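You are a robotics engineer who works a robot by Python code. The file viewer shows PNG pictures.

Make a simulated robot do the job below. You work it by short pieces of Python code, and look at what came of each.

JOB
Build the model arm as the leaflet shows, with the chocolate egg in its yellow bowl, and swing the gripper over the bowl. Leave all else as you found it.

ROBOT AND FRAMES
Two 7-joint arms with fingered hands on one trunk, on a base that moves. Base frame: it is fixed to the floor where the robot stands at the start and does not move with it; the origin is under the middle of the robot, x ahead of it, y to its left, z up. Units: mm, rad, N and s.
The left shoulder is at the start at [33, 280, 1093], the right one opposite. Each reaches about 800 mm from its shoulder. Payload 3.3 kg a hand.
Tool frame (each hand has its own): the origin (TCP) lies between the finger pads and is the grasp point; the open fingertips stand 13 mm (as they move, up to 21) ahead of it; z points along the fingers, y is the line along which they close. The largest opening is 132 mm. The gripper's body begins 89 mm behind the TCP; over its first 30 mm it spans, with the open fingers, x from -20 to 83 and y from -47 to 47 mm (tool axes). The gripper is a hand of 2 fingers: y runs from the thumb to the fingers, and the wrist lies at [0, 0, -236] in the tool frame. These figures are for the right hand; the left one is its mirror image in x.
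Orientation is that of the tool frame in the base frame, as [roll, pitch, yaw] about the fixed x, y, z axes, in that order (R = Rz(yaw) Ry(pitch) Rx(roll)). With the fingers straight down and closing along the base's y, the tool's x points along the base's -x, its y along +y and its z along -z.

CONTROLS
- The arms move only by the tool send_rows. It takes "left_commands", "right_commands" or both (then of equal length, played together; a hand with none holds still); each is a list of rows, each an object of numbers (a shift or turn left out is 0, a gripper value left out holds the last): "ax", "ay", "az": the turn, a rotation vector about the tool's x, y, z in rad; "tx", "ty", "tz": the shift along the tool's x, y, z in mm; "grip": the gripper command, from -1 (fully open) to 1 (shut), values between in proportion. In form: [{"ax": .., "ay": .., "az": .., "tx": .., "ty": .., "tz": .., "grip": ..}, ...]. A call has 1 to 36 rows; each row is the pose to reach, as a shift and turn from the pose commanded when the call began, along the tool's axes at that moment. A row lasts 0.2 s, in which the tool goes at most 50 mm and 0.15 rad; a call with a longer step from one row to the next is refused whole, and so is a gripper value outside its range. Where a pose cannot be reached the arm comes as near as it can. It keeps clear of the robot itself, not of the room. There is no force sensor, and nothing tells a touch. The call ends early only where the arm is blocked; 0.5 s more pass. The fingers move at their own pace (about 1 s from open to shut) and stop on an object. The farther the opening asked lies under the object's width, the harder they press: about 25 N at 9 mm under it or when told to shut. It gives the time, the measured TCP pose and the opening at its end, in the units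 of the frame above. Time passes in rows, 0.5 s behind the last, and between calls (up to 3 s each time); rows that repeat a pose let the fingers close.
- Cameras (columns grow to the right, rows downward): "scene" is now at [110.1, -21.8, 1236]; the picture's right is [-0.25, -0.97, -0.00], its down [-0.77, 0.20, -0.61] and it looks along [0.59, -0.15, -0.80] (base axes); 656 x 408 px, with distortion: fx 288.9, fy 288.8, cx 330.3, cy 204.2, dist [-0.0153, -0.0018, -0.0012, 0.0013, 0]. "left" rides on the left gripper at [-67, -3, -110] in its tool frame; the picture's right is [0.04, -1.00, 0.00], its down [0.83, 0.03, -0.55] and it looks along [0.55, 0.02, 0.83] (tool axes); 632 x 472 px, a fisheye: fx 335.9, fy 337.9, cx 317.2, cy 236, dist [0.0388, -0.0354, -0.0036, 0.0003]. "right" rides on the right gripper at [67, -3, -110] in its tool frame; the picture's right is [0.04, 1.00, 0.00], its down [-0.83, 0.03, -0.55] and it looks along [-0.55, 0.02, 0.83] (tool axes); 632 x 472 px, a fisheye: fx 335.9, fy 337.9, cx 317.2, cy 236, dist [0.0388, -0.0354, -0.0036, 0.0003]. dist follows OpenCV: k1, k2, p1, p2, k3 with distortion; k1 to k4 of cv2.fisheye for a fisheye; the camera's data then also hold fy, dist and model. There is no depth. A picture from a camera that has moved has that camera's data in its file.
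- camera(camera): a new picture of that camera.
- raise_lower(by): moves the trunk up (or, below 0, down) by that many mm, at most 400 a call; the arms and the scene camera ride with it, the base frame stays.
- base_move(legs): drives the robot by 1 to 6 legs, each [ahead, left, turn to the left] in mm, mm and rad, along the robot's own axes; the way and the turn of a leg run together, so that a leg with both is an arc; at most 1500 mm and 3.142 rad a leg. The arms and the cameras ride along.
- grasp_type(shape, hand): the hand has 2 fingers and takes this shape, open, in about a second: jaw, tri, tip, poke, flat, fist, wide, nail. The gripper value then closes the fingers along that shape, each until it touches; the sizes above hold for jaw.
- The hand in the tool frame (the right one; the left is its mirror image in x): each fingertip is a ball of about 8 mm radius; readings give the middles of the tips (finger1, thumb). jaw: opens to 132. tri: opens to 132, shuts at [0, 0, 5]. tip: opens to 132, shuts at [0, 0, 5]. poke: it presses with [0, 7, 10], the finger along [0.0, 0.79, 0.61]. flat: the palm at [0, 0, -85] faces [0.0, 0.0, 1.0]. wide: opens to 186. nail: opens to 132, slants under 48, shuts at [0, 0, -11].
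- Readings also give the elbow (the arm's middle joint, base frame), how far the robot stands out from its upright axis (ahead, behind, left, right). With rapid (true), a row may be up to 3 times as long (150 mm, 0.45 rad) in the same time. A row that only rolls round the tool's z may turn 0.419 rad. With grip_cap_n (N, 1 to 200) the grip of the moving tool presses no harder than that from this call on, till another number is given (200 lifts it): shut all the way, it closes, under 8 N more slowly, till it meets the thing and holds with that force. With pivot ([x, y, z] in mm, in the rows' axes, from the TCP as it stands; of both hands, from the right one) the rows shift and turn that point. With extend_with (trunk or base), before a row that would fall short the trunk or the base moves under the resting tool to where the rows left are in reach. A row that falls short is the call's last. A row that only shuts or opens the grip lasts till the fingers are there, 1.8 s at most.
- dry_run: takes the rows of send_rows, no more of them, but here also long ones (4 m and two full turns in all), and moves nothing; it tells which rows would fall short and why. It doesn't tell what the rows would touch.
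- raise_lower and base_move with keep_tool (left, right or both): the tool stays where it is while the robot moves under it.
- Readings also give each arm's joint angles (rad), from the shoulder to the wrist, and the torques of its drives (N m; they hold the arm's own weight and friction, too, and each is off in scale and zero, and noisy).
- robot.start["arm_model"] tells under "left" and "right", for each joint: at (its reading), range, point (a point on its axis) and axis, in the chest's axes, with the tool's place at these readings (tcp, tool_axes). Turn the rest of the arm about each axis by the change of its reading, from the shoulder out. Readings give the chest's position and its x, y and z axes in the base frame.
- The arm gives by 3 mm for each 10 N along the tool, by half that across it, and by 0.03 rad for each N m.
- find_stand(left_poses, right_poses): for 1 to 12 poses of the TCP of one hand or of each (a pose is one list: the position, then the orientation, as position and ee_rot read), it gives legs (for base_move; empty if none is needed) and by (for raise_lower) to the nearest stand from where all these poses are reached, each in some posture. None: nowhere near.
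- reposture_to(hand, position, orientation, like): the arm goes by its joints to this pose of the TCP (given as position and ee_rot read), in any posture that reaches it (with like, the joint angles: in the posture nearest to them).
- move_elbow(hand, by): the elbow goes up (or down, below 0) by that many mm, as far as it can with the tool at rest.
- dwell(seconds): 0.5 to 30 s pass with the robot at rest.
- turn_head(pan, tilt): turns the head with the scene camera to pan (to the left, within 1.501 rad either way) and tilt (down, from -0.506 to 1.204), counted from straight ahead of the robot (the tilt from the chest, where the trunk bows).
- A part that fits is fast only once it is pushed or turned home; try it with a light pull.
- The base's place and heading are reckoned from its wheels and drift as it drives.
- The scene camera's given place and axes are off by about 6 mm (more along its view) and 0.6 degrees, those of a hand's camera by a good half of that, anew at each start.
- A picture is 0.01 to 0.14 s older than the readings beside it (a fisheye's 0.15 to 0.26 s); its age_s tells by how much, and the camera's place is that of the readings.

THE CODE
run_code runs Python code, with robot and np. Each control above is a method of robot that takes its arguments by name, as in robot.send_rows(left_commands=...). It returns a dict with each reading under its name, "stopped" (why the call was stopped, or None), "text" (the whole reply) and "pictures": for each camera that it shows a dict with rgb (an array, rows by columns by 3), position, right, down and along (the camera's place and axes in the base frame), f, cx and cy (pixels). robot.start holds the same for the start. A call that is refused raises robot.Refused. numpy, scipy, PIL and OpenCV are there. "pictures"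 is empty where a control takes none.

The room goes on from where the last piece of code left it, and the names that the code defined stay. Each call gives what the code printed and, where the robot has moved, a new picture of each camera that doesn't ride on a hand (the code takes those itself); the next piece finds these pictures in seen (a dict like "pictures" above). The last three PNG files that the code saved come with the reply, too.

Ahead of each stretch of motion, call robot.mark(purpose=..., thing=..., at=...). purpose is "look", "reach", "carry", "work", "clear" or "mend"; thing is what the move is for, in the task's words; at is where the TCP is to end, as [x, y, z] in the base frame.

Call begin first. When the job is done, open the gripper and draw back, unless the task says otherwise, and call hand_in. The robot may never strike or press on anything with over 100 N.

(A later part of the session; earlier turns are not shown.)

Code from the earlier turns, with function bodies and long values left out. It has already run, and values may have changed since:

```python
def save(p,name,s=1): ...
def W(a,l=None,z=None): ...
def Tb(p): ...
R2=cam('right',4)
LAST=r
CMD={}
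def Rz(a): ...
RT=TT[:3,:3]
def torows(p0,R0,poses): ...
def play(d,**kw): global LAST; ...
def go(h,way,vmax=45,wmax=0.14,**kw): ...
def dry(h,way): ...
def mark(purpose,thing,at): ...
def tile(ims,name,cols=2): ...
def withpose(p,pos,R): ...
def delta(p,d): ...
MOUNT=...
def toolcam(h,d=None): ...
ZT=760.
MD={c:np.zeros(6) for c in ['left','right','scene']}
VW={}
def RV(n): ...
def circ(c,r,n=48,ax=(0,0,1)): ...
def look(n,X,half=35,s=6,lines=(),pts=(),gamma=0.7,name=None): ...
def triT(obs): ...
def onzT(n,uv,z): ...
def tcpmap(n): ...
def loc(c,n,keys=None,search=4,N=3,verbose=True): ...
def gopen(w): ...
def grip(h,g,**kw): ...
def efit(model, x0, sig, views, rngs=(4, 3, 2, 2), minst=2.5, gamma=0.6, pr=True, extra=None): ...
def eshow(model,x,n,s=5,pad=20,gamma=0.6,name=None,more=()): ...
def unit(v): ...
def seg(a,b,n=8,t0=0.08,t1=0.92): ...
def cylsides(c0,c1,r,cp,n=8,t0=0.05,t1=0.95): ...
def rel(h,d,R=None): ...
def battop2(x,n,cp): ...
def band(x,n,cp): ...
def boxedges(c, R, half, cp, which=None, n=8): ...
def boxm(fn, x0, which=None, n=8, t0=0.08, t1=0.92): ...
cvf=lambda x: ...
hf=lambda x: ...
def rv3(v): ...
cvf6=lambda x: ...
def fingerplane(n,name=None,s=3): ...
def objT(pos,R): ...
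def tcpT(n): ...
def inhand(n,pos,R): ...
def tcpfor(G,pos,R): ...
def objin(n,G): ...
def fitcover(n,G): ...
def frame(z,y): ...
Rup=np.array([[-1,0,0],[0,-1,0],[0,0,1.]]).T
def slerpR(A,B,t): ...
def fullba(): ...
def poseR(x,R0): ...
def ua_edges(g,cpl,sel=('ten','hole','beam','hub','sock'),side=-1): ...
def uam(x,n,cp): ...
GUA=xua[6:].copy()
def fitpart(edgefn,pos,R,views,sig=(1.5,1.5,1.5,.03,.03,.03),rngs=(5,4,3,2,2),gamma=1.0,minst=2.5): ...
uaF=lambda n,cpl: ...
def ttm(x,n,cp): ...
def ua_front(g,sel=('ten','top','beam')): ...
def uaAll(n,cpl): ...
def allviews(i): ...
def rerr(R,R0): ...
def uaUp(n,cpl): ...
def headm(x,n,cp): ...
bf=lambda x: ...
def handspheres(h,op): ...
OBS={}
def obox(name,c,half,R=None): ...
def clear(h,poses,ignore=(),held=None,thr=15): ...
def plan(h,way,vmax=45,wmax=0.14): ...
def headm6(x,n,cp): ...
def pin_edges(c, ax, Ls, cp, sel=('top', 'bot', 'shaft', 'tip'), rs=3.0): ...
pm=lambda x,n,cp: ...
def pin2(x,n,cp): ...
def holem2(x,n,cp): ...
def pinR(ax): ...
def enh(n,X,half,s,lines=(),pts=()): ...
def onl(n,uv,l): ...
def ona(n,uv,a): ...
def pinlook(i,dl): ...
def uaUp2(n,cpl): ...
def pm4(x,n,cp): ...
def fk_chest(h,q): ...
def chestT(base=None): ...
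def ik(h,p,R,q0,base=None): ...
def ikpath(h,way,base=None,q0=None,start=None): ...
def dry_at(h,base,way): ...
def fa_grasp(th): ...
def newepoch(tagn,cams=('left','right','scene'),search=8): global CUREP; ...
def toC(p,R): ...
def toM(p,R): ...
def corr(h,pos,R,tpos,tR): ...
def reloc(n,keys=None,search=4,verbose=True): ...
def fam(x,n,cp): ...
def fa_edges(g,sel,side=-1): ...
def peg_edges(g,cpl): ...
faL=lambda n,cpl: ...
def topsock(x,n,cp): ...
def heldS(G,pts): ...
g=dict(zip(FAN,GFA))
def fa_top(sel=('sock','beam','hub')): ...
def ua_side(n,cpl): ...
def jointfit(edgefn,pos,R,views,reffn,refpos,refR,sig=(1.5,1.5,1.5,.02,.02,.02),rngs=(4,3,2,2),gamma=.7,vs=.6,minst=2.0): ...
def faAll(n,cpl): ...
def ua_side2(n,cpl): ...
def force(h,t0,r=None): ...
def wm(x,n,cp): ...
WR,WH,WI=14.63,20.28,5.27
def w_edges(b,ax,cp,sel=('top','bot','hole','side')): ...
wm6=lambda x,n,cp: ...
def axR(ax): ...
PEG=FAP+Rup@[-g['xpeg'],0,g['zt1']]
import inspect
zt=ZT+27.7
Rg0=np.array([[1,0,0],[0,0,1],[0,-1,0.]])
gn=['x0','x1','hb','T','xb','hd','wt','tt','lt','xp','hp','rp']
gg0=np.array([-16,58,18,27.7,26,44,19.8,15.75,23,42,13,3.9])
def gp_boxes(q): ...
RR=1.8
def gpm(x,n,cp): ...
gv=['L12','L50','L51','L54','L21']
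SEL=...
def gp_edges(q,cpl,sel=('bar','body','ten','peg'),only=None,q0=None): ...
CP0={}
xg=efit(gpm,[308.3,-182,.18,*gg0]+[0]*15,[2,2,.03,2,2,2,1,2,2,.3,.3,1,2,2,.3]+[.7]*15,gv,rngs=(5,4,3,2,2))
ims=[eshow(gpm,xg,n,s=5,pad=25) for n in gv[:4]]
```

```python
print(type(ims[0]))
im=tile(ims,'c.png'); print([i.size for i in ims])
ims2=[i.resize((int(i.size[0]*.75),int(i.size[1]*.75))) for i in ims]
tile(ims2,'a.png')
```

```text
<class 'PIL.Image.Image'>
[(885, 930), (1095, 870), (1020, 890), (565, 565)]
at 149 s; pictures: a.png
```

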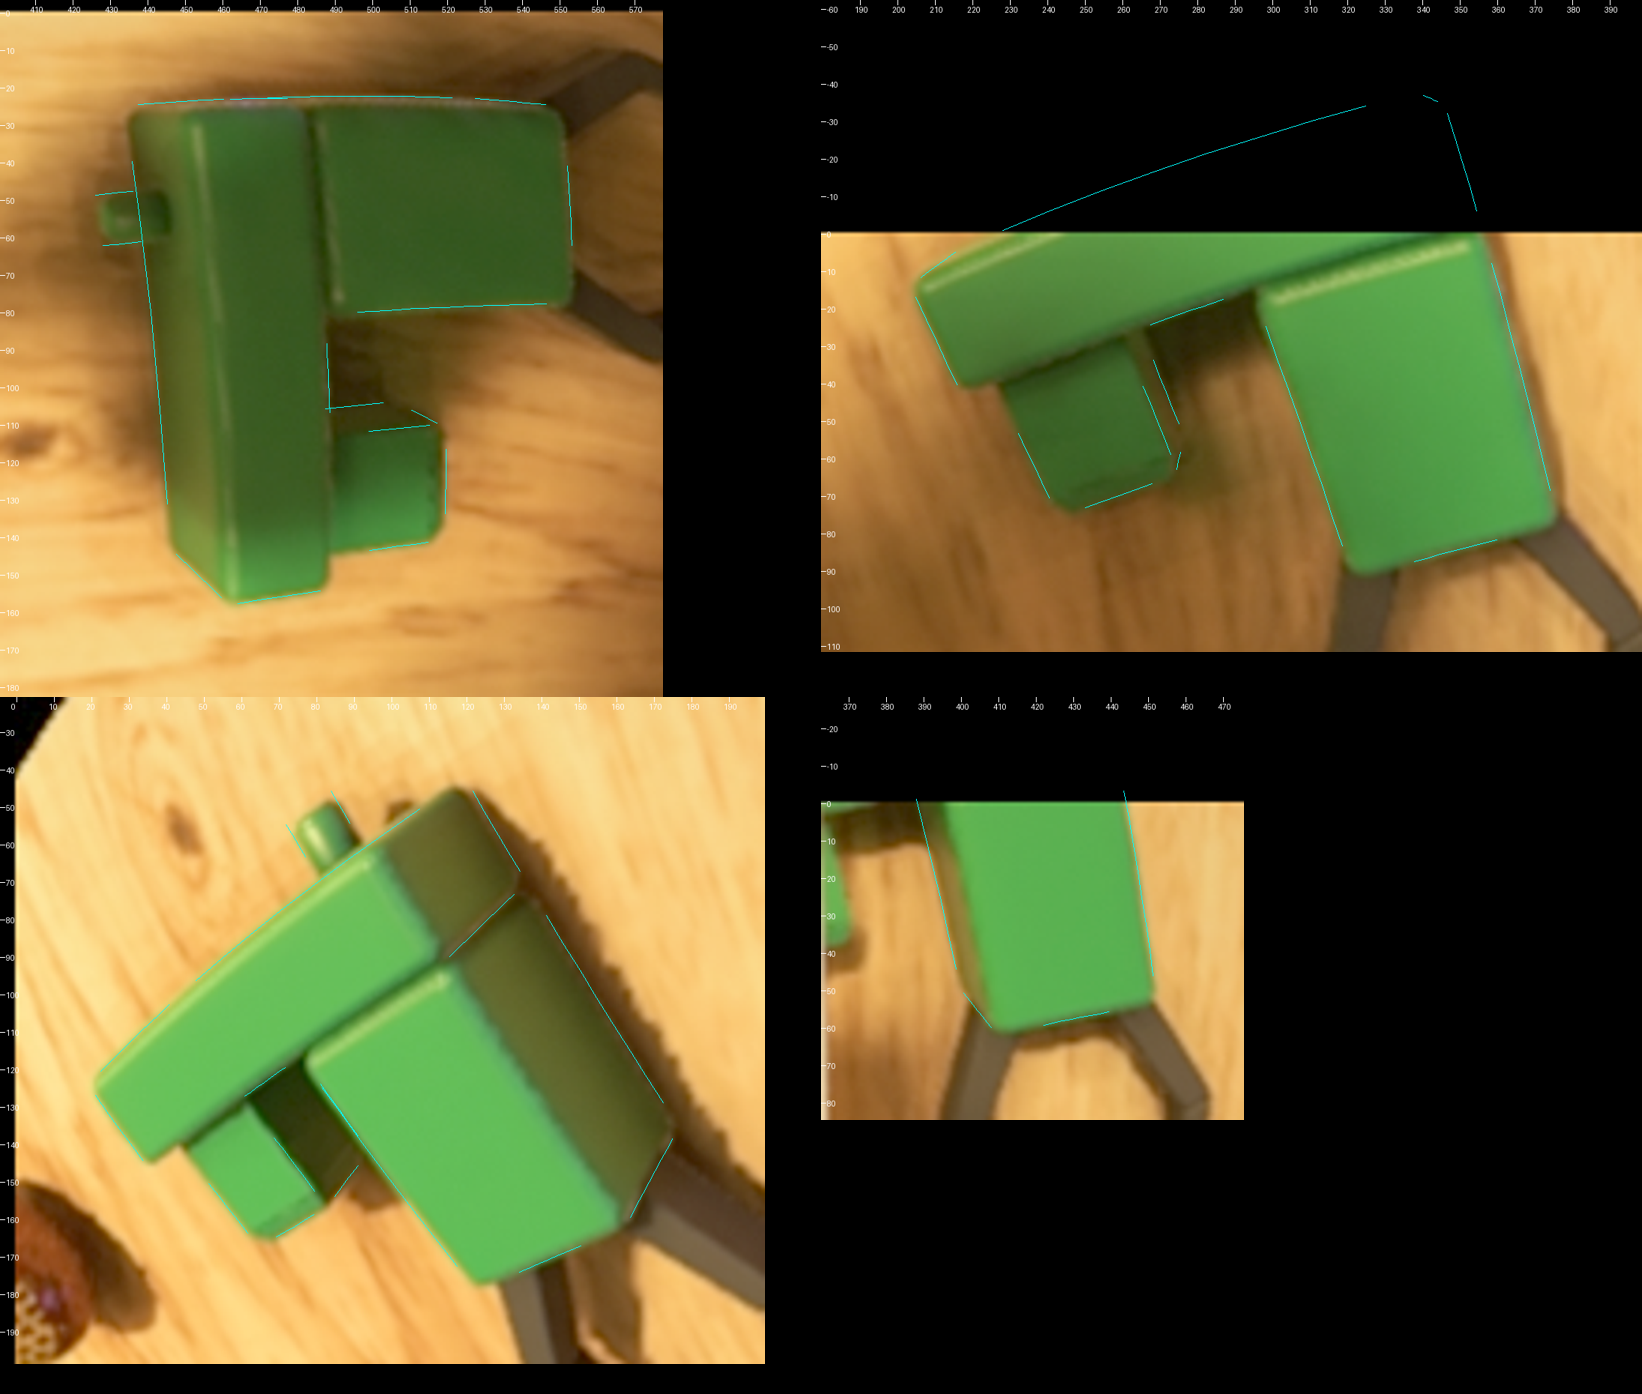

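```python
GG=xg[3:15].copy(); GG[10]=10.5
GPOS=np.array([xg[0],xg[1],ZT+13.7]); GR=Rz(xg[2])@Rg0
print({k:(v if not isinstance(v,(tuple,list)) else [np.round(np.array(t),1).tolist() for t in v[:3]]) for k,v in OBS.items() if k in('weight','gripper','egg','bowl','lamp','fsock','fore','ftab','leaflet')})
th=np.radians(45);s_,c_=np.sin(th),np.cos(th)
gcp=np.array([(GG[0]+GG[1])/2,-1.0,12.5])
def gp_tool(pos,R,back=0):
    Rt=frame(R@[0,s_,-c_],R@[1,0,0]); p=W(pos+R@gcp)-Rt@np.array([0,1.2,2.5+back]); return p,Rt
pg,Rg=gp_tool(GPOS,GR)
SOCK=np.array([92.9,-388.85,973.5])
pf,Rf=gp_tool(SOCK,Rup)
print(Tb(pg),Tb(pf),Tb(CMD['left'][0]),(RT.T@CMD['left'][1]).round(2))
p0,R0=CMD['left']
pre=toC(*gp_tool(GPOS,GR,70))
w1=(p0+RT@[0,0,-2]-R0[:,2]*35+RT@[0,0,8],R0)
w2=(W([280,-270,1000]),slerpR(R0,pre[1],.55))
way=[w1,w2,pre,toC(pg,Rg)]
ikpath('left',way)
dry('left',way)
```

```text
{'gripper': [[340.0, -212.0, 775.0], [[1.0, 0.0, 0.0], [0.0, 1.0, 0.0], [0.0, 0.0, 1.0]], [52.0, 64.0, 14.0]], 'egg': [[207.0, -188.0, 783.0], [[1.0, 0.0, 0.0], [0.0, 1.0, 0.0], [0.0, 0.0, 1.0]], [20.0, 20.0, 22.0]], 'bowl': [[102.0, -127.0, 781.0], [[1.0, 0.0, 0.0], [0.0, 1.0, 0.0], [0.0, 0.0, 1.0]], [41.0, 41.0, 20.0]], 'lamp': [[122.0, -38.0, 776.0], [[1.0, 0.0, 0.0], [0.0, 1.0, 0.0], [0.0, 0.0, 1.0]], [11.0, 11.0, 15.0]], 'weight': [[440.0, -110.0, 772.0], [[1.0, 0.0, 0.0], [0.0, 1.0, 0.0], [0.0, 0.0, 1.0]], [16.0, 16.0, 11.0]], 'leaflet': [[379.0, -601.0, 894.0], [[0.9, 0.0, 0.5], [0.0, 1.0, 0.0], [-0.5, 0.0, 0.9]], [4.0, 213.0, 156.0]], 'fore': [[152.0, -388.8, 963.0], [[1.0, 0.0, 0.0], [0.0, 1.0, 0.0], [0.0, 0.0, 1.0]], [72.0, 12.0, 15.0]], 'fsock': [[92.9, -388.8, 957.0], [[1.0, 0.0, 0.0], [0.0, 1.0, 0.0], [0.0, 0.0, 1.0]], [16.0, 14.0, 15.0]], 'ftab': [[240.0, -388.8, 958.4], [[1.0, 0.0, 0.0], [0.0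, 1.0, 0.0], [0.0, 0.0, 1.0]], [17.0, 13.3, 6.0]]}
[ 324.45 -165.7   777.97] [  70.44 -386.08  987.77] [ 239.09 -385.84  978.76] [[ 0.81 -0.34  0.48]
 [-0.3  -0.94 -0.17]
 [ 0.51 -0.   -0.86]]
[ 222. -380. 1015.] q [ 2.34  0.07 -1.76  1.63 -1.26  0.18  1.37] err 0.0/0.0 elbow [  39. -128. 1282.]
[ 280. -270. 1000.] q [ 2.11  0.4  -1.71  1.18 -1.34  0.54  1.79] err 0.0/0.0 elbow [  72.  -35. 1221.]
[ 315. -117.  827.] q [ 1.57  0.77 -1.63  0.86 -1.1   0.75  2.09] err 0.0/0.0 elbow [  62.   61. 1080.]
[ 324. -165.  778.] q [ 1.44  0.65 -1.58  0.82 -0.98  0.67  2.15] err 0.0/0.0 elbow [  73.   33. 1049.]
every row is in reach
left fingertips at the last pose, as now bent (base frame): [[666.0, -350.0, 775.0], [631.0, -364.0, 775.0]]
at 149 s; pictures: scene
```

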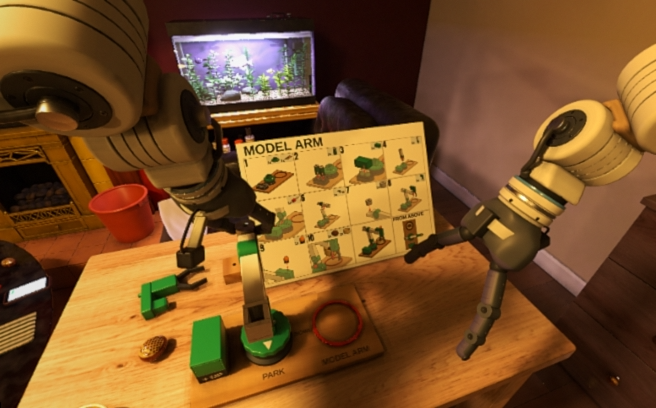

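```python
obox('weight',PEG+[0,0,9],[15,15,11])
obox('gripper',GPOS+GR@[23.6,0,-14],[37,13.7,33],GR)
g46=gopen(46);g100=gopen(104)
way=[(p0+RT@[0,0,-2],R0,g46,10),w1+(g46,25),w2+(g100,45),pre+(g100,45)]
ps=plan('left',way); print(len(ps))
print(clear('left',ps,ignore=('weight',)))
print(clear('left',ps[3:],thr=25))
pg_c=toC(pg,Rg)
up=(pg_c[0]+RT@[0,0,120],pg_c[1])
mid=(W([215,-240,1050]),frame([0,-.707,-.707],[0,.707,-.707]))
mid2=(W([215,-240,1050]),frame([0,-.707,-.707],[0,-.707,.707]))
hov=toC(pf+RT@[0,0,45],Rf)
print('a');ikpath('left',[w1,w2,pre,pg_c,up,mid,hov,toC(pf,Rf)])
print('b');ikpath('left',[w1,w2,pre,pg_c,up,mid2,hov,toC(pf,Rf)])
print([ (j['range']) for j in robot.start['arm_model']['left']['joints']] if 'joints' in robot.start['arm_model']['left'] else robot.start['arm_model']['left'].keys())
```

```text
21
rows 21 {'fore': (8.4, 0, 'finger'), 'fhub': (6.2, 1, 'finger'), 'ftab': (7.8, 0, 'finger')}
None
rows 18 {'weight': (19.5, 0, 'finger'), 'fhub': (18.0, 0, 'finger')}
None
a
[ 222. -380. 1015.] q [ 2.34  0.07 -1.76  1.63 -1.26  0.18  1.37] err 0.0/0.0 elbow [  39. -128. 1282.]
[ 280. -270. 1000.] q [ 2.11  0.4  -1.71  1.18 -1.34  0.54  1.79] err 0.0/0.0 elbow [  72.  -35. 1221.]
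[ 315. -117.  827.] q [ 1.57  0.77 -1.63  0.86 -1.1   0.75  2.09] err 0.0/0.0 elbow [  62.   61. 1080.]
[ 324. -165.  778.] q [ 1.44  0.65 -1.58  0.82 -0.98  0.67  2.15] err 0.0/0.0 elbow [  73.   33. 1049.]
[ 324. -165.  898.] q [ 1.7   0.71 -1.54  0.95 -1.2   0.66  2.24] err 0.0/0.0 elbow [  69.   48. 1112.]
[ 215. -240. 1050.] q [ 2.06  0.31 -2.56  0.59 -1.46  1.86  2.99] err 136.2/136.2 elbow [  88.  -48. 1190.]
[  69. -385. 1033.] q [ 1.45  0.82 -2.56  1.27 -1.46  2.    2.99] err 504.6/504.6 elbow [  37.   84. 1034.]
[  69. -385.  988.] q [ 1.39  0.78 -2.56  1.2  -1.46  2.    2.99] err 488.7/488.7 elbow [  40.   76. 1021.]
b
[ 222. -380. 1015.] q [ 2.34  0.07 -1.76  1.63 -1.26  0.18  1.37] err 0.0/0.0 elbow [  39. -128. 1282.]
[ 280. -270. 1000.] q [ 2.11  0.4  -1.71  1.18 -1.34  0.54  1.79] err 0.0/0.0 elbow [  72.  -35. 1221.]
[ 315. -117.  827.] q [ 1.57  0.77 -1.63  0.86 -1.1   0.75  2.09] err 0.0/0.0 elbow [  62.   61. 1080.]
[ 324. -165.  778.] q [ 1.44  0.65 -1.58  0.82 -0.98  0.67  2.15] err 0.0/0.0 elbow [  73.   33. 1049.]
[ 324. -165.  898.] q [ 1.7   0.71 -1.54  0.95 -1.2   0.66  2.24] err 0.0/0.0 elbow [  69.   48. 1112.]
[ 215. -240. 1050.] q [ 2.09  0.81 -1.57  1.54 -1.17  0.76  1.18] err 0.0/0.0 elbow [  32.   75. 1193.]
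[  69. -385. 1033.] q [ 2.1   0.65 -1.46  2.2  -0.84  0.31  0.44] err 0.0/0.0 elbow [  51.   33. 1210.]
[  69. -385.  988.] q [ 2.    0.65 -1.52  2.26 -0.8   0.18  0.38] err 0.0/0.0 elbow [  62.   34. 1185.]
dict_keys(['at', 'range', 'point', 'axis', 'slides', 'tcp', 'tool_axes'])
at 149 s; pictures: none, as the robot has not moved
```

```python
mark('clear','counterweight',w1[0])
r=go('left',[(p0+RT@[0,0,-2.5],R0,1,10),(p0+RT@[0,0,-2.5],R0,g46,10)])
print(r['left_opening'] if 'left_opening' in r else [k for k in r])
```

```text
stopped: None t 150.6
left pos(T) [ 240.23 -386.44  975.7 ] err(T) [ 1.14 -0.6  -0.56] roterr [-0.002, 0.001, -0.005] open 45.6 q [2.255, 0.061, -1.812, 1.63, -1.204, 0.086, 1.361]
45.6
at 151 s; pictures: scene
```

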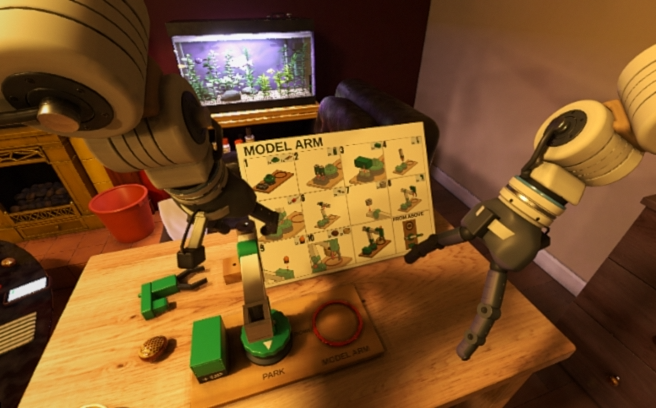

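```python
loc('left','L69'); VW['L69']['skip']=True
mark('reach','gripper of the model arm',pg_c[0])
r=go('left',[w1+(g46,25),w2+(g100,45),pre+(g100,45)])
loc('left','L70'); VW['L70']['skip']=True
gp_fn=lambda sel=('bar','body','ten','peg'),only=None:(lambda n,cpl:gp_edges(GG,cpl,sel,only,GG))
P0={}
def gfit(pos,R,views,sel=('bar','body','ten','peg'),only=None,**kw):
    cpl={n:(Tb(RV(n)['position'])-pos)@R for n in views}
    return fitpart(lambda n,c:gp_edges(GG,cpl[n],sel[n] if isinstance(sel,dict) else sel,only,GG),pos,R,views,**kw)
p1,R1,mx=gfit(GPOS,GR,['L70'],sig=(1.5,1.5,.5,.005,.005,.03))
print(p1-GPOS,rerr(R1,GR))
a=eshow(*mx,'L70',s=3,pad=70); save(RV('L70'),'b.png',1.5); tile([a,look('L69',PEG+[0,0,15],half=65,s=5,lines=[circ(PEG+[0,0,0],WR),circ(PEG+[0,0,WH],WR)])],'a.png')
```

```text
L69 matches 273 d [ 1.61 -0.12  1.45] [0.002, 0.0005, 0.0006]
  tcp map [ 241.4  -385.95  976.01] minus cmd [ 1.35  0.41 -0.25] rot [0.0006, 0.001, -0.0016]
stopped: None t 155.8
left pos(T) [ 315.48 -116.8   826.4 ] err(T) [ 0.58 -0.28 -1.07] roterr [0.001, -0.004, -0.004] open 102.9 q [1.593, 0.803, -1.693, 0.932, -1.025, 0.764, 2.159]
L70 matches 280 d [-0.48  2.09 -0.4 ] [0.0029, -0.0004, 0.0007]
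  tcp map [ 316.14 -116.5   826.42] minus cmd [ 0.44  0.49 -1.05] rot [-0.0014, -0.005, -0.0043]
fit [304.539, -183.807, 774.86, -0.002, -0.002, 0.0] +- [0.081, 0.196, 0.283, 0.004, 0.004, 0.003] rms 0.55 used 102/107
[-0.33 -0.09 -0.35] [-0.0018, -0.0019, 0.0001]
at 156 s; pictures: scene, b.png, a.png
```

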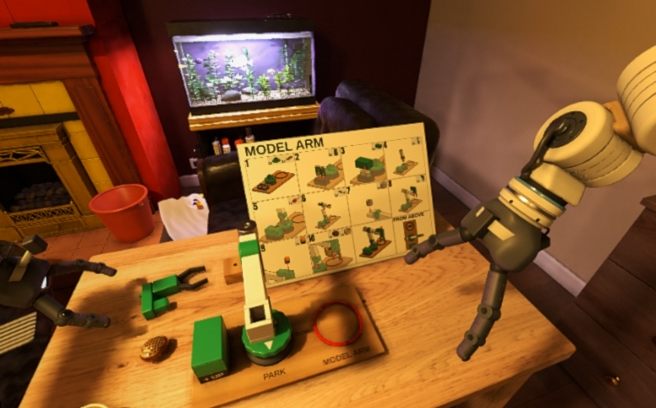

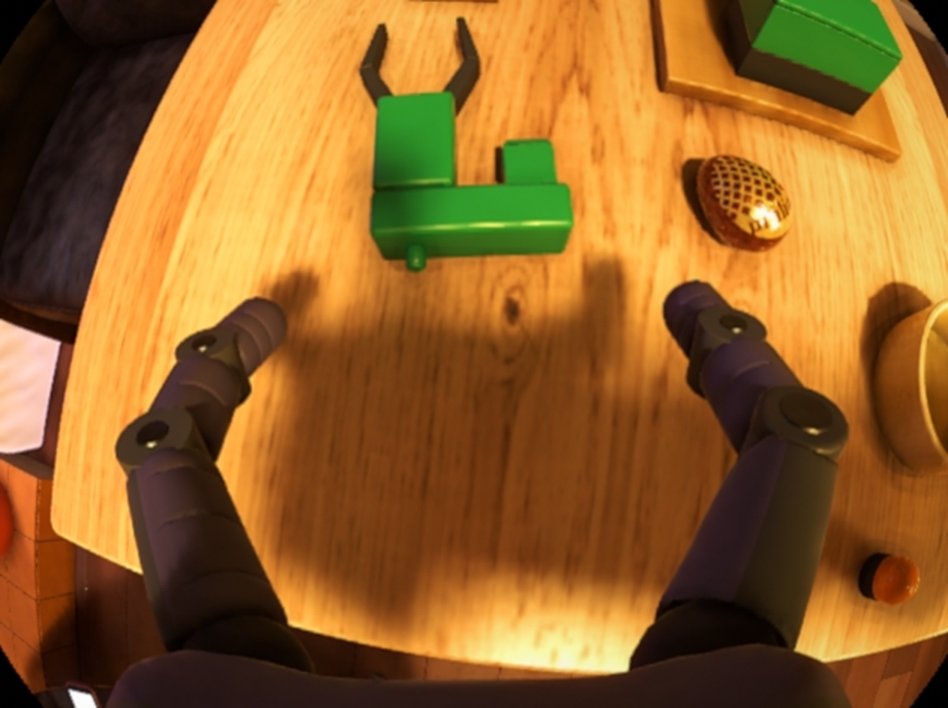

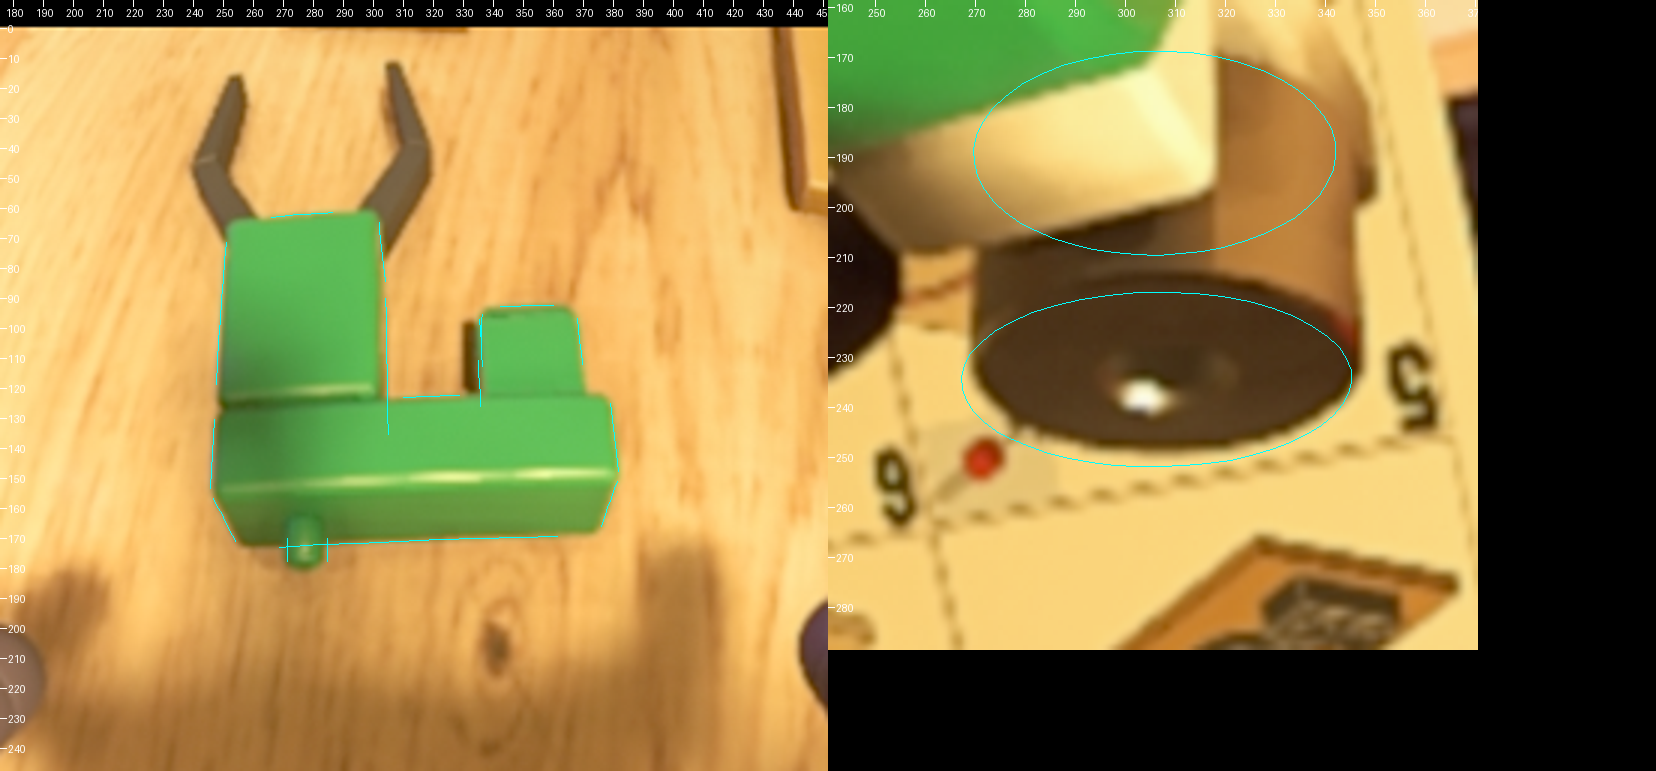

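```python
print(LAST['text'])
print([k for k in LAST])
```

```text
t: 155.8
left_position: [626.8, -309.8, 826.4]
left_ee_rot: [3.136, 0.785, 1.97]
left_opening: 102.9
left_shape: jaw
left_fingertips: [[0.2, 60.2, 5.0], [-0.1, -60.2, 5.5]]
left_joint angles: [1.593, 0.803, -1.693, 0.932, -1.025, 0.764, 2.159]
left_joint torques: [13.88, -0.07, 4.97, -1.31, 0.51, 0.57, 0.08]
left_elbow: [330.6, -189.4, 1085.0]
right_position: [505.1, -850.5, 934.4]
right_ee_rot: [3.134, 0.523, -1.442]
right_opening: 132.1
right_shape: jaw
right_fingertips: [[0.6, 74.2, 4.7], [0.1, -74.4, 4.3]]
right_joint angles: [2.337, 0.97, -2.066, 2.131, -0.909, 0.569, -0.232]
right_joint torques: [9.69, -4.14, 5.61, -3.46, 0.65, 0.02, -0.15]
right_elbow: [381.6, -1168.0, 1206.9]
left joints allow a turn about the tool's z of: [5.934, -1.222]
trunk travel left (down, up): [-379.0, 382.0]
robot x, y, heading: [135.2, -688.0, 0.124]
stands out: [605.0, 309.0, 533.0, 576.0]
chest position: [153.3, -684.9, 1098.5]
chest axes: [[0.9899, 0.1257, -0.065], [-0.126, 0.992, -0.0002], [0.0644, 0.0084, 0.9979]]
head pan, tilt: [-0.199, 0.62]
['stopped', 'text', 't', 'left_position', 'left_ee_rot', 'left_opening', 'left_shape', 'left_fingertips', 'left_joint angles', 'left_joint torques', 'left_elbow', 'right_position', 'right_ee_rot', 'right_opening', 'right_shape', 'right_fingertips', 'right_joint angles', 'right_joint torques', 'right_elbow', "left joints allow a turn about the tool's z of", 'trunk travel left (down, up)', 'robot x, y, heading', 'stands out', 'chest position', 'chest axes', 'head pan, tilt', 'pictures']
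at 156 s; pictures: none, as the robot has not moved
```

```python
gcp=np.array([(GG[0]+GG[1])/2,-0.8,11.5])
def gp_tool(pos,R,back=0):
    Rt=frame(R@[0,s_,-c_],R@[1,0,0]); p=W(pos+R@gcp)-Rt@np.array([0,0.6,4.8+back]); return p,Rt
GPOS=np.array([p1[0],p1[1],ZT+13.65]); 
pg,Rg=gp_tool(GPOS,GR); pc,Rc=toC(pg,Rg); pc=pc+RT@[-0.3,-0.3,0.5]
g92=gopen(92)
r=go('left',[(pc-Rc[:,2]*15,Rc,g92,30),(pc,Rc,g92,10)])
loc('left','L71'); VW['L71']['skip']=True
p2,R2,mx=gfit(GPOS,GR,['L71'],sig=(1.5,1.5,.5,.005,.005,.03))
T=tcpT('L71'); print('tip mid in part frame',(Tb(T[:3,3]+T[:3,:3]@[0,0,5])-p2)@R2, 'want',gcp, 'y axis in part',(RT.T@T[:3,1])@R2)
eshow(*mx,'L71',s=3,pad=70,name='a.png')
```

```text
stopped: None t 157.2
left pos(T) [ 325.79 -165.33  779.8 ] err(T) [ 2.31 -0.42 -0.05] roterr [0.001, -0.004, -0.004] open 90.7 q [1.464, 0.684, -1.63, 0.88, -0.922, 0.681, 2.203]
L71 matches 110 d [-0.31  0.95  0.7 ] [0.0033, 0.0003, 0.0007]
Traceback (most recent call last):
  File "code118", line 8, in <module>
    loc('left','L71'); VW['L71']['skip']=True
    ~~~^^^^^^^^^^^^^^
KeyError: 'left'
at 157 s; pictures: scene
```

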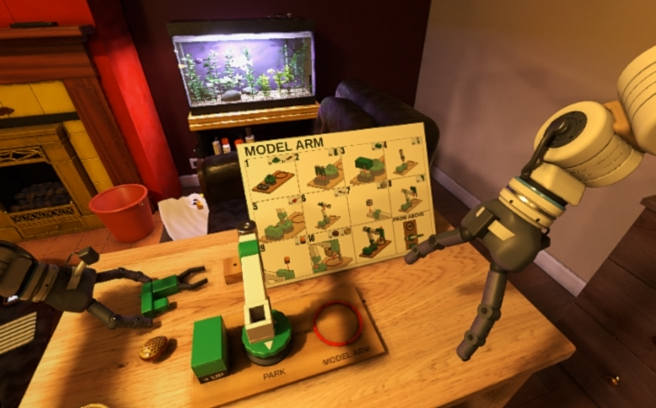

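```python
import dis
dis.dis(toolcam)
print(MOUNT,MD)
dis.dis(tcpmap)
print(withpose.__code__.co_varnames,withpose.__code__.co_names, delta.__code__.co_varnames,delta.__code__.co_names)
```

```text
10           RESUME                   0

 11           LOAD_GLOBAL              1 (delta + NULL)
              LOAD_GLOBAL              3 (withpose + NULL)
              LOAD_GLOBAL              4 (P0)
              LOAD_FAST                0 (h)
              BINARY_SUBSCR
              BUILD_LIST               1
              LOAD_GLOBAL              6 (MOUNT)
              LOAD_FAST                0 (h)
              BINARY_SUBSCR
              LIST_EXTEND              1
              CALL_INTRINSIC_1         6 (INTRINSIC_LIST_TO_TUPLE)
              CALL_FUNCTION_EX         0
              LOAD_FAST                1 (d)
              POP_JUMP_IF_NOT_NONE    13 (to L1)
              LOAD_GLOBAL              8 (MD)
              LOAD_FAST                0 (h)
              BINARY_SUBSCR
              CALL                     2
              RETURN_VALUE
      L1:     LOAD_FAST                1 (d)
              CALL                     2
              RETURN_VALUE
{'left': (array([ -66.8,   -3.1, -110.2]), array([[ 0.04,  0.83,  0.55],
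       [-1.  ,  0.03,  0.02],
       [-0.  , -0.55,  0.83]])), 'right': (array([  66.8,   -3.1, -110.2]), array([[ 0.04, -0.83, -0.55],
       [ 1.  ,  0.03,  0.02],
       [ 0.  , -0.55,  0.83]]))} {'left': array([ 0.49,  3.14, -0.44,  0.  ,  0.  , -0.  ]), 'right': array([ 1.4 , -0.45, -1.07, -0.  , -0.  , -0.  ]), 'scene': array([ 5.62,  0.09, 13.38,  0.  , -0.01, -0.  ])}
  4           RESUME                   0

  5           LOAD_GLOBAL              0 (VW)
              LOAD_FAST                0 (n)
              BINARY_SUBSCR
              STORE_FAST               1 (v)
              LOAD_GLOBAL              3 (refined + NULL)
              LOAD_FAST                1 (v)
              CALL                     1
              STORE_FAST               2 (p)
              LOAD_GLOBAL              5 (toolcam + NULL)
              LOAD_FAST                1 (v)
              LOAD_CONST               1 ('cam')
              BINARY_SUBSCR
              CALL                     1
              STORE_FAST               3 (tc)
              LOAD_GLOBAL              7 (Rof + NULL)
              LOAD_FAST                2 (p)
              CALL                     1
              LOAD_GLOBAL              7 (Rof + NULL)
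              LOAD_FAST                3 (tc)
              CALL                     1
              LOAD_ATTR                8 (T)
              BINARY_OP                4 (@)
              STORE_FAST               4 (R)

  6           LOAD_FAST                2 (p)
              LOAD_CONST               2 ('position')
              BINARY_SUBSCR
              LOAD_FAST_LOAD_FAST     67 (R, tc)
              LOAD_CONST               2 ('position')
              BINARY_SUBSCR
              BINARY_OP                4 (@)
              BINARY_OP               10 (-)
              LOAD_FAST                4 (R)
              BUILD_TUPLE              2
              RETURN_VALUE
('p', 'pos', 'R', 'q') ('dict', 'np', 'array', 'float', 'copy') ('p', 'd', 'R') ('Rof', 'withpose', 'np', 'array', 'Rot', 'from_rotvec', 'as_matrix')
at 157 s; pictures: none, as the robot has not moved
```

```python
P0=dict(robot.start['pictures']); print(P0.keys())
loc('left','L71'); VW['L71']['skip']=True
p2,R2,mx=gfit(GPOS,GR,['L71'],sig=(1.5,1.5,.5,.005,.005,.03))
T_=tcpT('L71'); print('tip mid in part frame',(Tb(T_[:3,3]+T_[:3,:3]@[0,0,5])-p2)@R2, 'want',gcp, 'y axis in part',(RT.T@T_[:3,1])@R2)
eshow(*mx,'L71',s=3,pad=70,name='a.png')
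```

```text
dict_keys(['scene', 'right', 'left'])
L71 matches 110 d [-0.31  0.95  0.7 ] [0.0033, 0.0003, 0.0007]
  tcp map [ 325.69 -166.32  779.55] minus cmd [ 1.39 -0.95 -0.3 ] rot [-0.0012, -0.0034, -0.0053]
fit [304.533, -183.319, 775.294, 0.001, 0.001, -0.006] +- [0.069, 0.106, 0.208, 0.004, 0.004, 0.003] rms 0.58 used 104/107
tip mid in part frame [23.76 -0.73  9.6 ] want [23.66 -0.8  11.5 ] y axis in part [ 1. -0.  0.]
at 157 s; pictures: a.png
```

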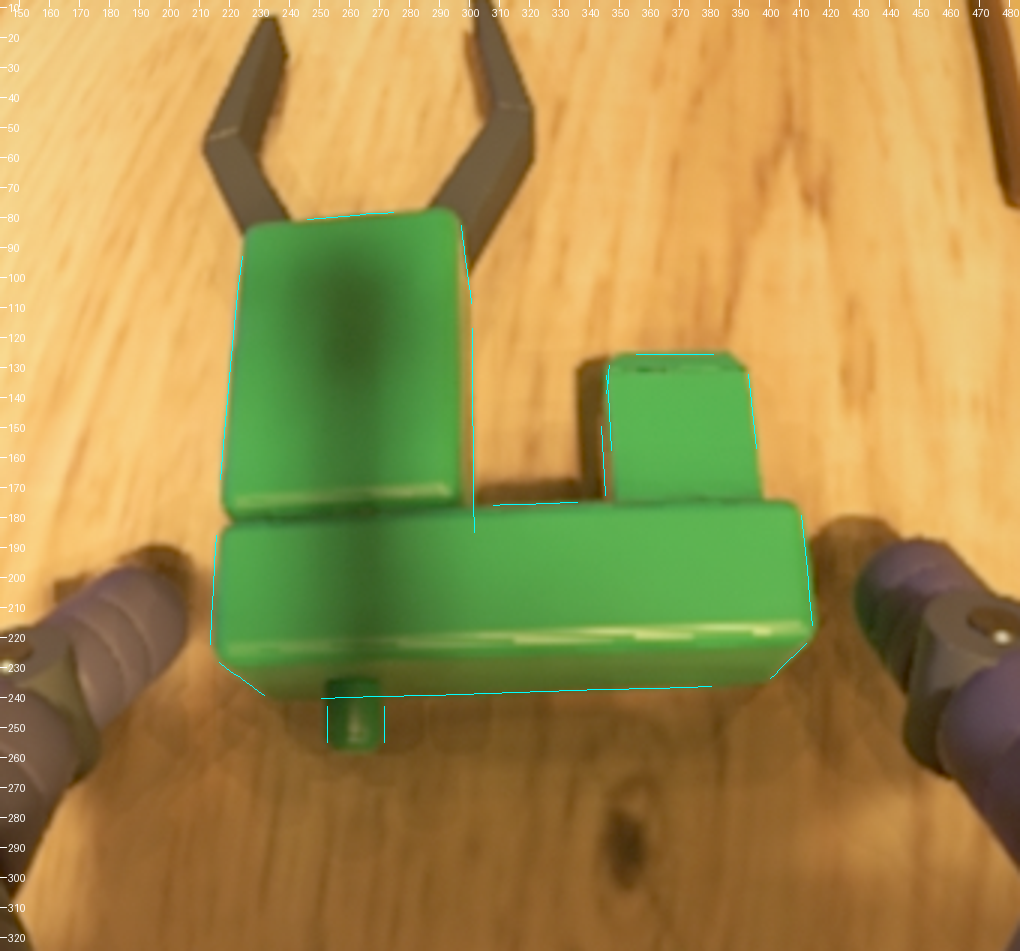

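```python
q_=rel('left',GR[:,2]*1.6)
r=go('left',[q_+(gopen(80),10)])
r=grip('left',1)
loc('left','L72'); VW['L72']['skip']=True
p2,R2,mx=gfit(GPOS,GR,['L72'],sig=(1.5,1.5,.5,.02,.02,.03))
T_=tcpT('L72'); print('tip mid in part frame',(Tb(T_[:3,3]+T_[:3,:3]@[0,0,5])-p2)@R2, 'want',gcp, 'y axis in part',(RT.T@T_[:3,1])@R2, LAST['left_fingertips'])
G=inhand('L72',p2,R2)
eshow(*mx,'L72',s=3,pad=70,name='a.png')
```

```text
stopped: None t 157.8
left pos(T) [ 323.73 -163.61  778.9 ] err(T) [ 0.53 -0.28 -0.95] roterr [0.001, -0.004, -0.004] open 85.0 q [1.461, 0.689, -1.63, 0.881, -0.922, 0.681, 2.199]
stopped: None t 158.6
left pos(T) [ 323.7  -163.71  778.9 ] err(T) [ 0.51 -0.37 -0.95] roterr [0.001, -0.003, -0.005] open 67.7 q [1.461, 0.689, -1.63, 0.883, -0.922, 0.681, 2.201]
L72 matches 93 d [0.13 0.16 0.82] [0.0021, 0.0, 0.0009]
  tcp map [ 324.98 -164.45  778.67] minus cmd [ 0.96 -0.66 -1.18] rot [-0.0005, -0.0048, -0.0034]
fit [302.312, -183.875, 775.289, 0.014, -0.009, 0.014] +- [0.065, 0.105, 0.234, 0.006, 0.006, 0.003] rms 0.54 used 102/107
tip mid in part frame [25.9   0.58 11.21] want [23.66 -0.8  11.5 ] y axis in part [ 1.    0.01 -0.02] [[0.2, 40.0, 4.3], [0.0, -44.0, 4.6]]
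at 159 s; pictures: scene, a.png
```

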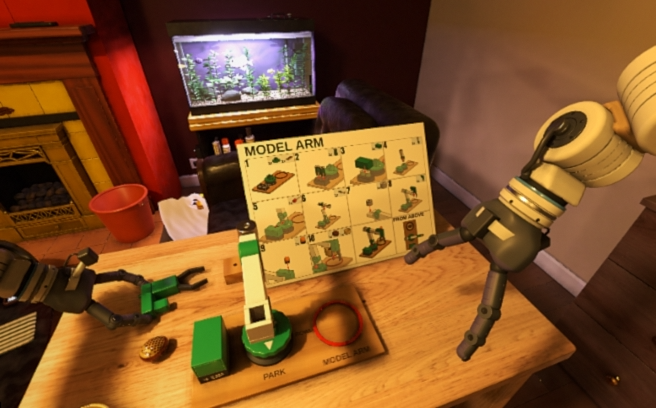

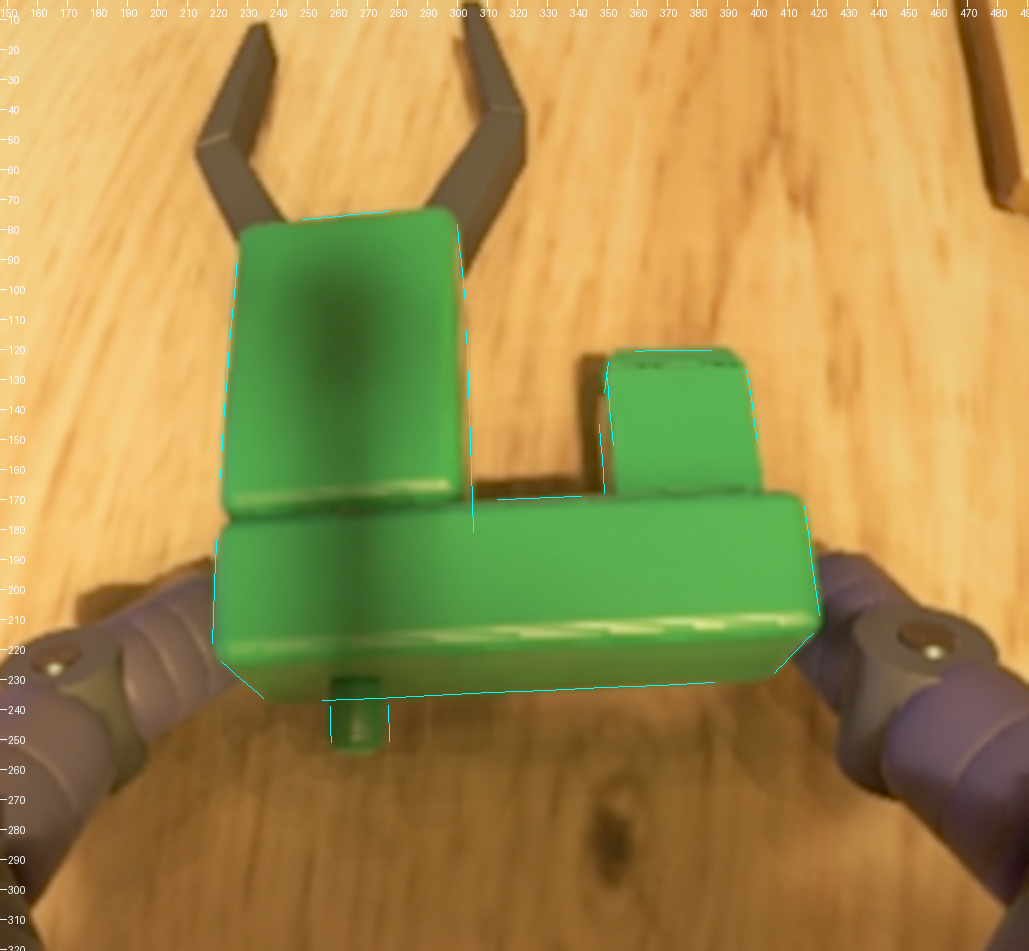

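```python
pf,Rf=tcpfor(G,SOCK,Rup)
mark('carry','gripper of the model arm',toC(pf,Rf)[0])
r=go('left',[rel('left',[0,0,20])+(1,12),rel('left',[-8,0,110])+(1,35)])
loc('left','L73'); VW['L73']['skip']=True
p3,R3=objin('L73',G)
p4,R4,mx=gfit(p3,R3,['L73'],sig=(1.5,1.5,1.5,.03,.03,.03))
print((p4-p3)@R3,rerr(R4,R3),LAST['left_fingertips'])
G=inhand('L73',p4,R4)
eshow(*mx,'L73',s=3,pad=70,name='a.png')
```

```text
stopped: None t 160.1
left pos(T) [ 316.34 -163.11  890.2 ] err(T) [1.15 0.22 0.35] roterr [0.002, -0.004, -0.003] open 67.6 q [1.7, 0.796, -1.588, 1.107, -1.1, 0.649, 2.34]
L73 matches 241 d [0.13 1.78 2.94] [0.0036, -0.0026, 0.0007]
  tcp map [ 317.08 -164.12  886.72] minus cmd [ 1.07 -0.32 -3.13] rot [0.002, -0.0073, -0.001]
fit [294.851, -183.591, 882.716, 0.013, -0.006, 0.007] +- [0.069, 0.111, 0.292, 0.007, 0.008, 0.003] rms 0.70 used 99/107
[ 0.36  0.53 -0.09] [0.0128, -0.0058, 0.007] [[0.2, 40.0, 4.3], [0.0, -44.0, 4.6]]
at 160 s; pictures: scene, a.png
```

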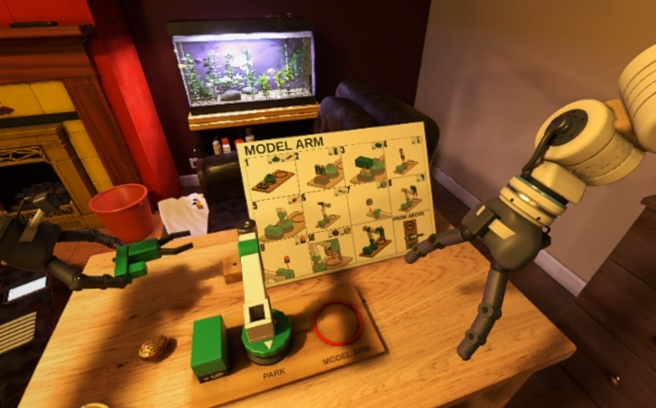

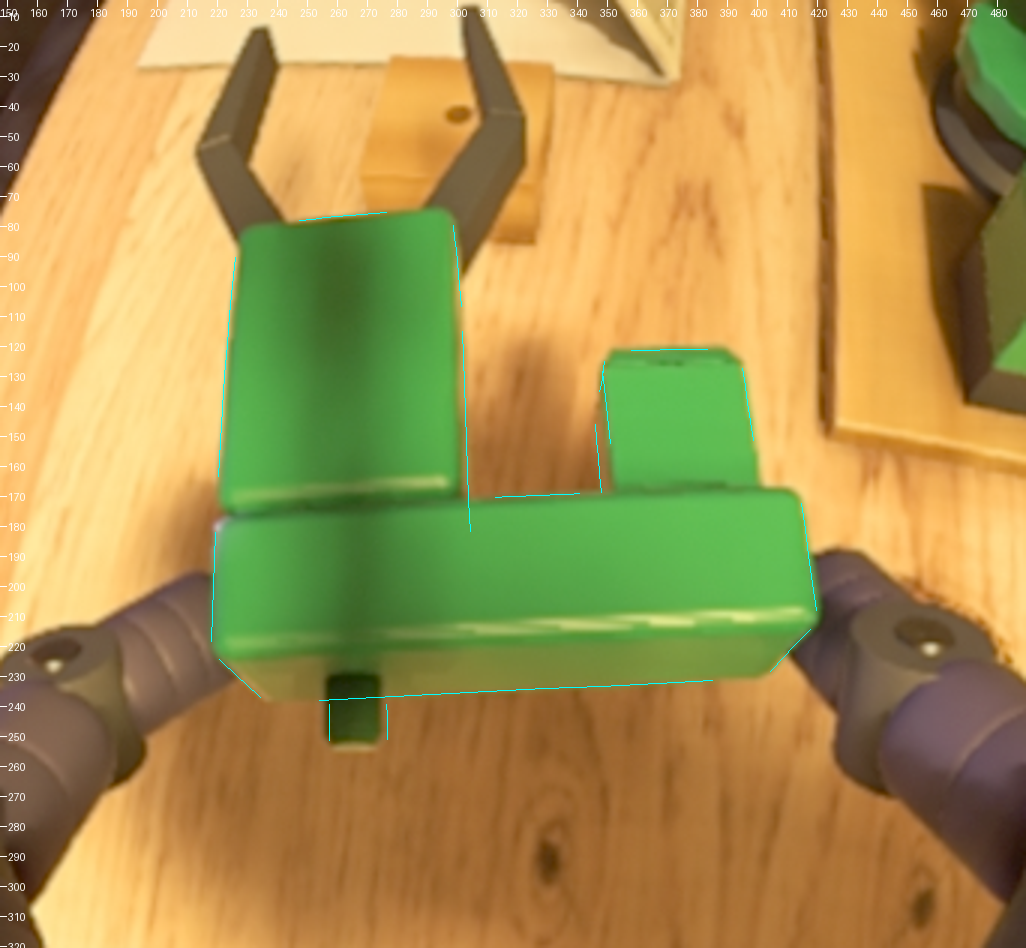

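```python
OBS.pop('gripper',None)
pts=[(0,0,-16,12),(0,0,9,15),(24,0,9,15),(48,0,9,15),(45,0,-15,20),(45,0,-35,20),(25,0,-68,8),(66,0,-68,8),(28,0,-100,6),(62,0,-100,6)]
HS=heldS(G,pts)
hov=toC(*tcpfor(G,SOCK+[0,0,38],Rup))
hov0=toC(*tcpfor(G,SOCK+[-6,70,55],Rup))
Rm=frame([0.06,-.707,-.707],[0,-.707,.707])
midw=(W([190,-200,1010]),Rm)
way=[midw+(1,45),hov0+(1,45),hov+(1,25)]
ps=plan('left',way); print(len(ps))
clear('left',ps,held=(68,HS),thr=40)
ikpath('left',way)
dry('left',way)
```

```text
28
rows 28 {'fore': (5.5, 27, 'held'), 'fsock': (2.0, 27, 'held')}
[ 190. -200. 1010.] q [ 2.05  1.05 -1.59  1.81 -1.08  0.66  1.22] err 0.0/0.0 elbow [  -6.  125. 1163.]
[  60. -315. 1043.] q [ 2.18  0.89 -1.45  2.33 -0.88  0.46  0.41] err 0.0/0.0 elbow [   7.   94. 1205.]
[  66. -385. 1026.] q [ 2.13  0.63 -1.49  2.23 -0.84  0.28  0.47] err 0.0/0.0 elbow [  49.   29. 1217.]
left hand would fall short: row 2 (row 2: joint 5, 7 at its end (1 is at the shoulder); short by 119.0 mm and 3.142 rad; another posture of the arm reaches the last pose; with extend_with the robot looks for a place from which the rows are in reach)
left fingertips at the last pose, as now bent (base frame): [[407.0, -640.0, 1021.0], [488.0, -620.0, 1023.0]]
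at 160 s; pictures: scene
```

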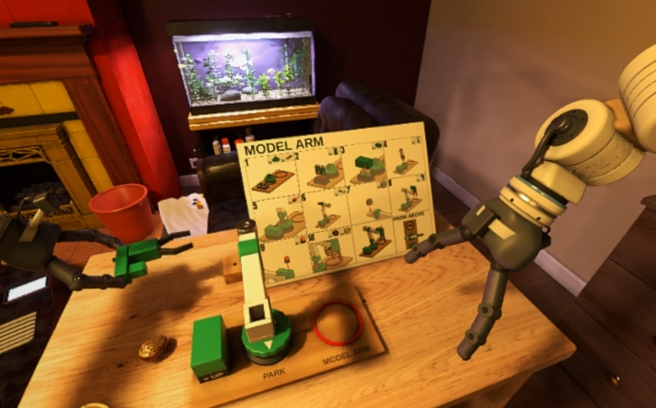

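```python
rows=torows(*CMD['left'],ps)
A=np.array([[r_['ax'],r_['ay'],r_['az']] for r_ in rows]); print(np.linalg.norm(A,axis=1).round(2)); print(A[-9:].round(2))
def unwrap(rows):
    prev=np.zeros(3);out=[]
    for r_ in rows:
        v=np.array([r_['ax'],r_['ay'],r_['az']]);n=np.linalg.norm(v)
        if n>1e-6:
            alt=v/n*(n-2*np.pi)
            if np.linalg.norm(alt-prev)<np.linalg.norm(v-prev): v=alt
        prev=v;out.append(dict(r_,ax=float(v[0]),ay=float(v[1]),az=float(v[2])))
    return out
print(robot.dry_run(left_commands=rows)['text'])
print(robot.dry_run(left_commands=unwrap(rows))['text'])
```

```text
[0.13 0.26 0.39 0.52 0.65 0.78 0.91 1.04 1.17 1.31 1.44 1.57 1.7  1.83 1.96 2.09 2.22 2.35 2.49 2.62 2.75 2.88 3.01 3.14 3.01 3.01 3.01 3.01]
[[ 0.05 -0.11  2.61]
 [ 0.04 -0.12  2.75]
 [ 0.04 -0.13  2.88]
 [ 0.04 -0.14  3.01]
 [-0.04  0.15 -3.14]
 [-0.03  0.15 -3.  ]
 [-0.03  0.15 -3.  ]
 [-0.03  0.15 -3.  ]
 [-0.03  0.15 -3.  ]]
left hand would fall short: row 24 (row 24: joint 7 at its end (1 is at the shoulder); short by 9.0 mm and 3.752 rad; another posture of the arm reaches the last pose; with extend_with the robot looks for a place from which the rows are in reach)
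left fingertips at the last pose, as now bent (base frame): [[407.0, -640.0, 1021.0], [488.0, -620.0, 1023.0]]
every row is in reach
left fingertips at the last pose, as now bent (base frame): [[407.0, -640.0, 1021.0], [488.0, -620.0, 1023.0]]
at 160 s; pictures: scene
```

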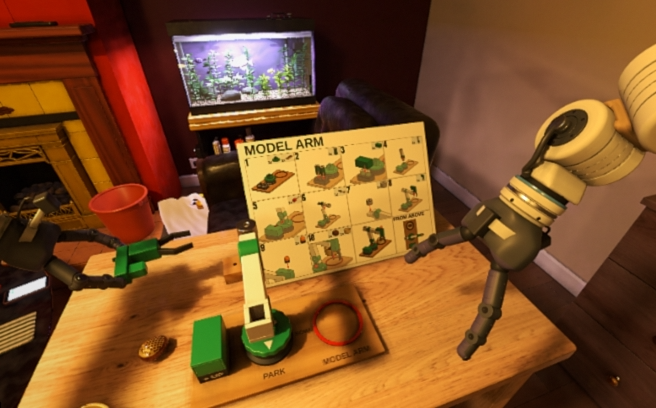

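```python
_torows0=torows
def torows(*a,**k): return unwrap(_torows0(*a,**k))
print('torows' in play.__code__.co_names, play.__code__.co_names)
for obs in ([('L50',(314,126)),('L51',(135,202)),('L70',(319,46))],[('L50',(400,106)),('L70',(239.5,46))],[('L50',(340,162)),('L70',(307,12))],[('L50',(395,148)),('L70',(254,16))]):
    t=triT(obs); t=t[0] if isinstance(t,tuple) else t
    print((np.array(t)-GPOS)@GR)
```

```text
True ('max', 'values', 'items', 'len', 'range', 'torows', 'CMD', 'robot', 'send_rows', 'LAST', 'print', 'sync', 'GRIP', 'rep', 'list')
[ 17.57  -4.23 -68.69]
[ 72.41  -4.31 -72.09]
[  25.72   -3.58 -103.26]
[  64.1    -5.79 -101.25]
at 160 s; pictures: none, as the robot has not moved
```

```python
hov=toC(*tcpfor(G,SOCK+[-1,0,34],Rup))
hov1=toC(*tcpfor(G,SOCK+[-11,12,40],Rup))
hov0=toC(*tcpfor(G,SOCK+[-14,75,48],Rup))
midw=(W([190,-195,1000]),Rm)
way=[midw+(1,45),hov0+(1,45),hov1+(1,28),hov+(1,12)]
ps=plan('left',way); print(len(ps)); clear('left',ps,held=(68,HS),thr=30)
r=go('left',way)
vs=allviews(74)
p3,R3=objin('L74',G); print(p3-SOCK,rerr(R3,Rup))
save(RV('L74'),'a.png',2); save(RV('R74'),'b.png',2)
```

```text
30
rows 30 {'fore': (1.5, 29, 'held'), 'fsock': (3.3, 29, 'held')}
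stopped: None t 167.2
left pos(T) [  64.59 -384.76 1021.9 ] err(T) [-0.6   0.41 -0.34] roterr [-0.001, -0.0, -0.006] open 67.6 q [2.119, 0.646, -1.492, 2.267, -0.831, 0.255, 0.473]
L74 matches 0 d [0. 0. 0.] [0.0, 0.0, 0.0]
  tcp map [  65.89 -385.42 1021.41] minus cmd [-0.26  0.38 -0.82] rot [-0.0005, -0.0041, -0.005]
[-1.21  0.24 33.28] [-0.0005, -0.0041, -0.005]
at 167 s; pictures: scene, a.png, b.png
```

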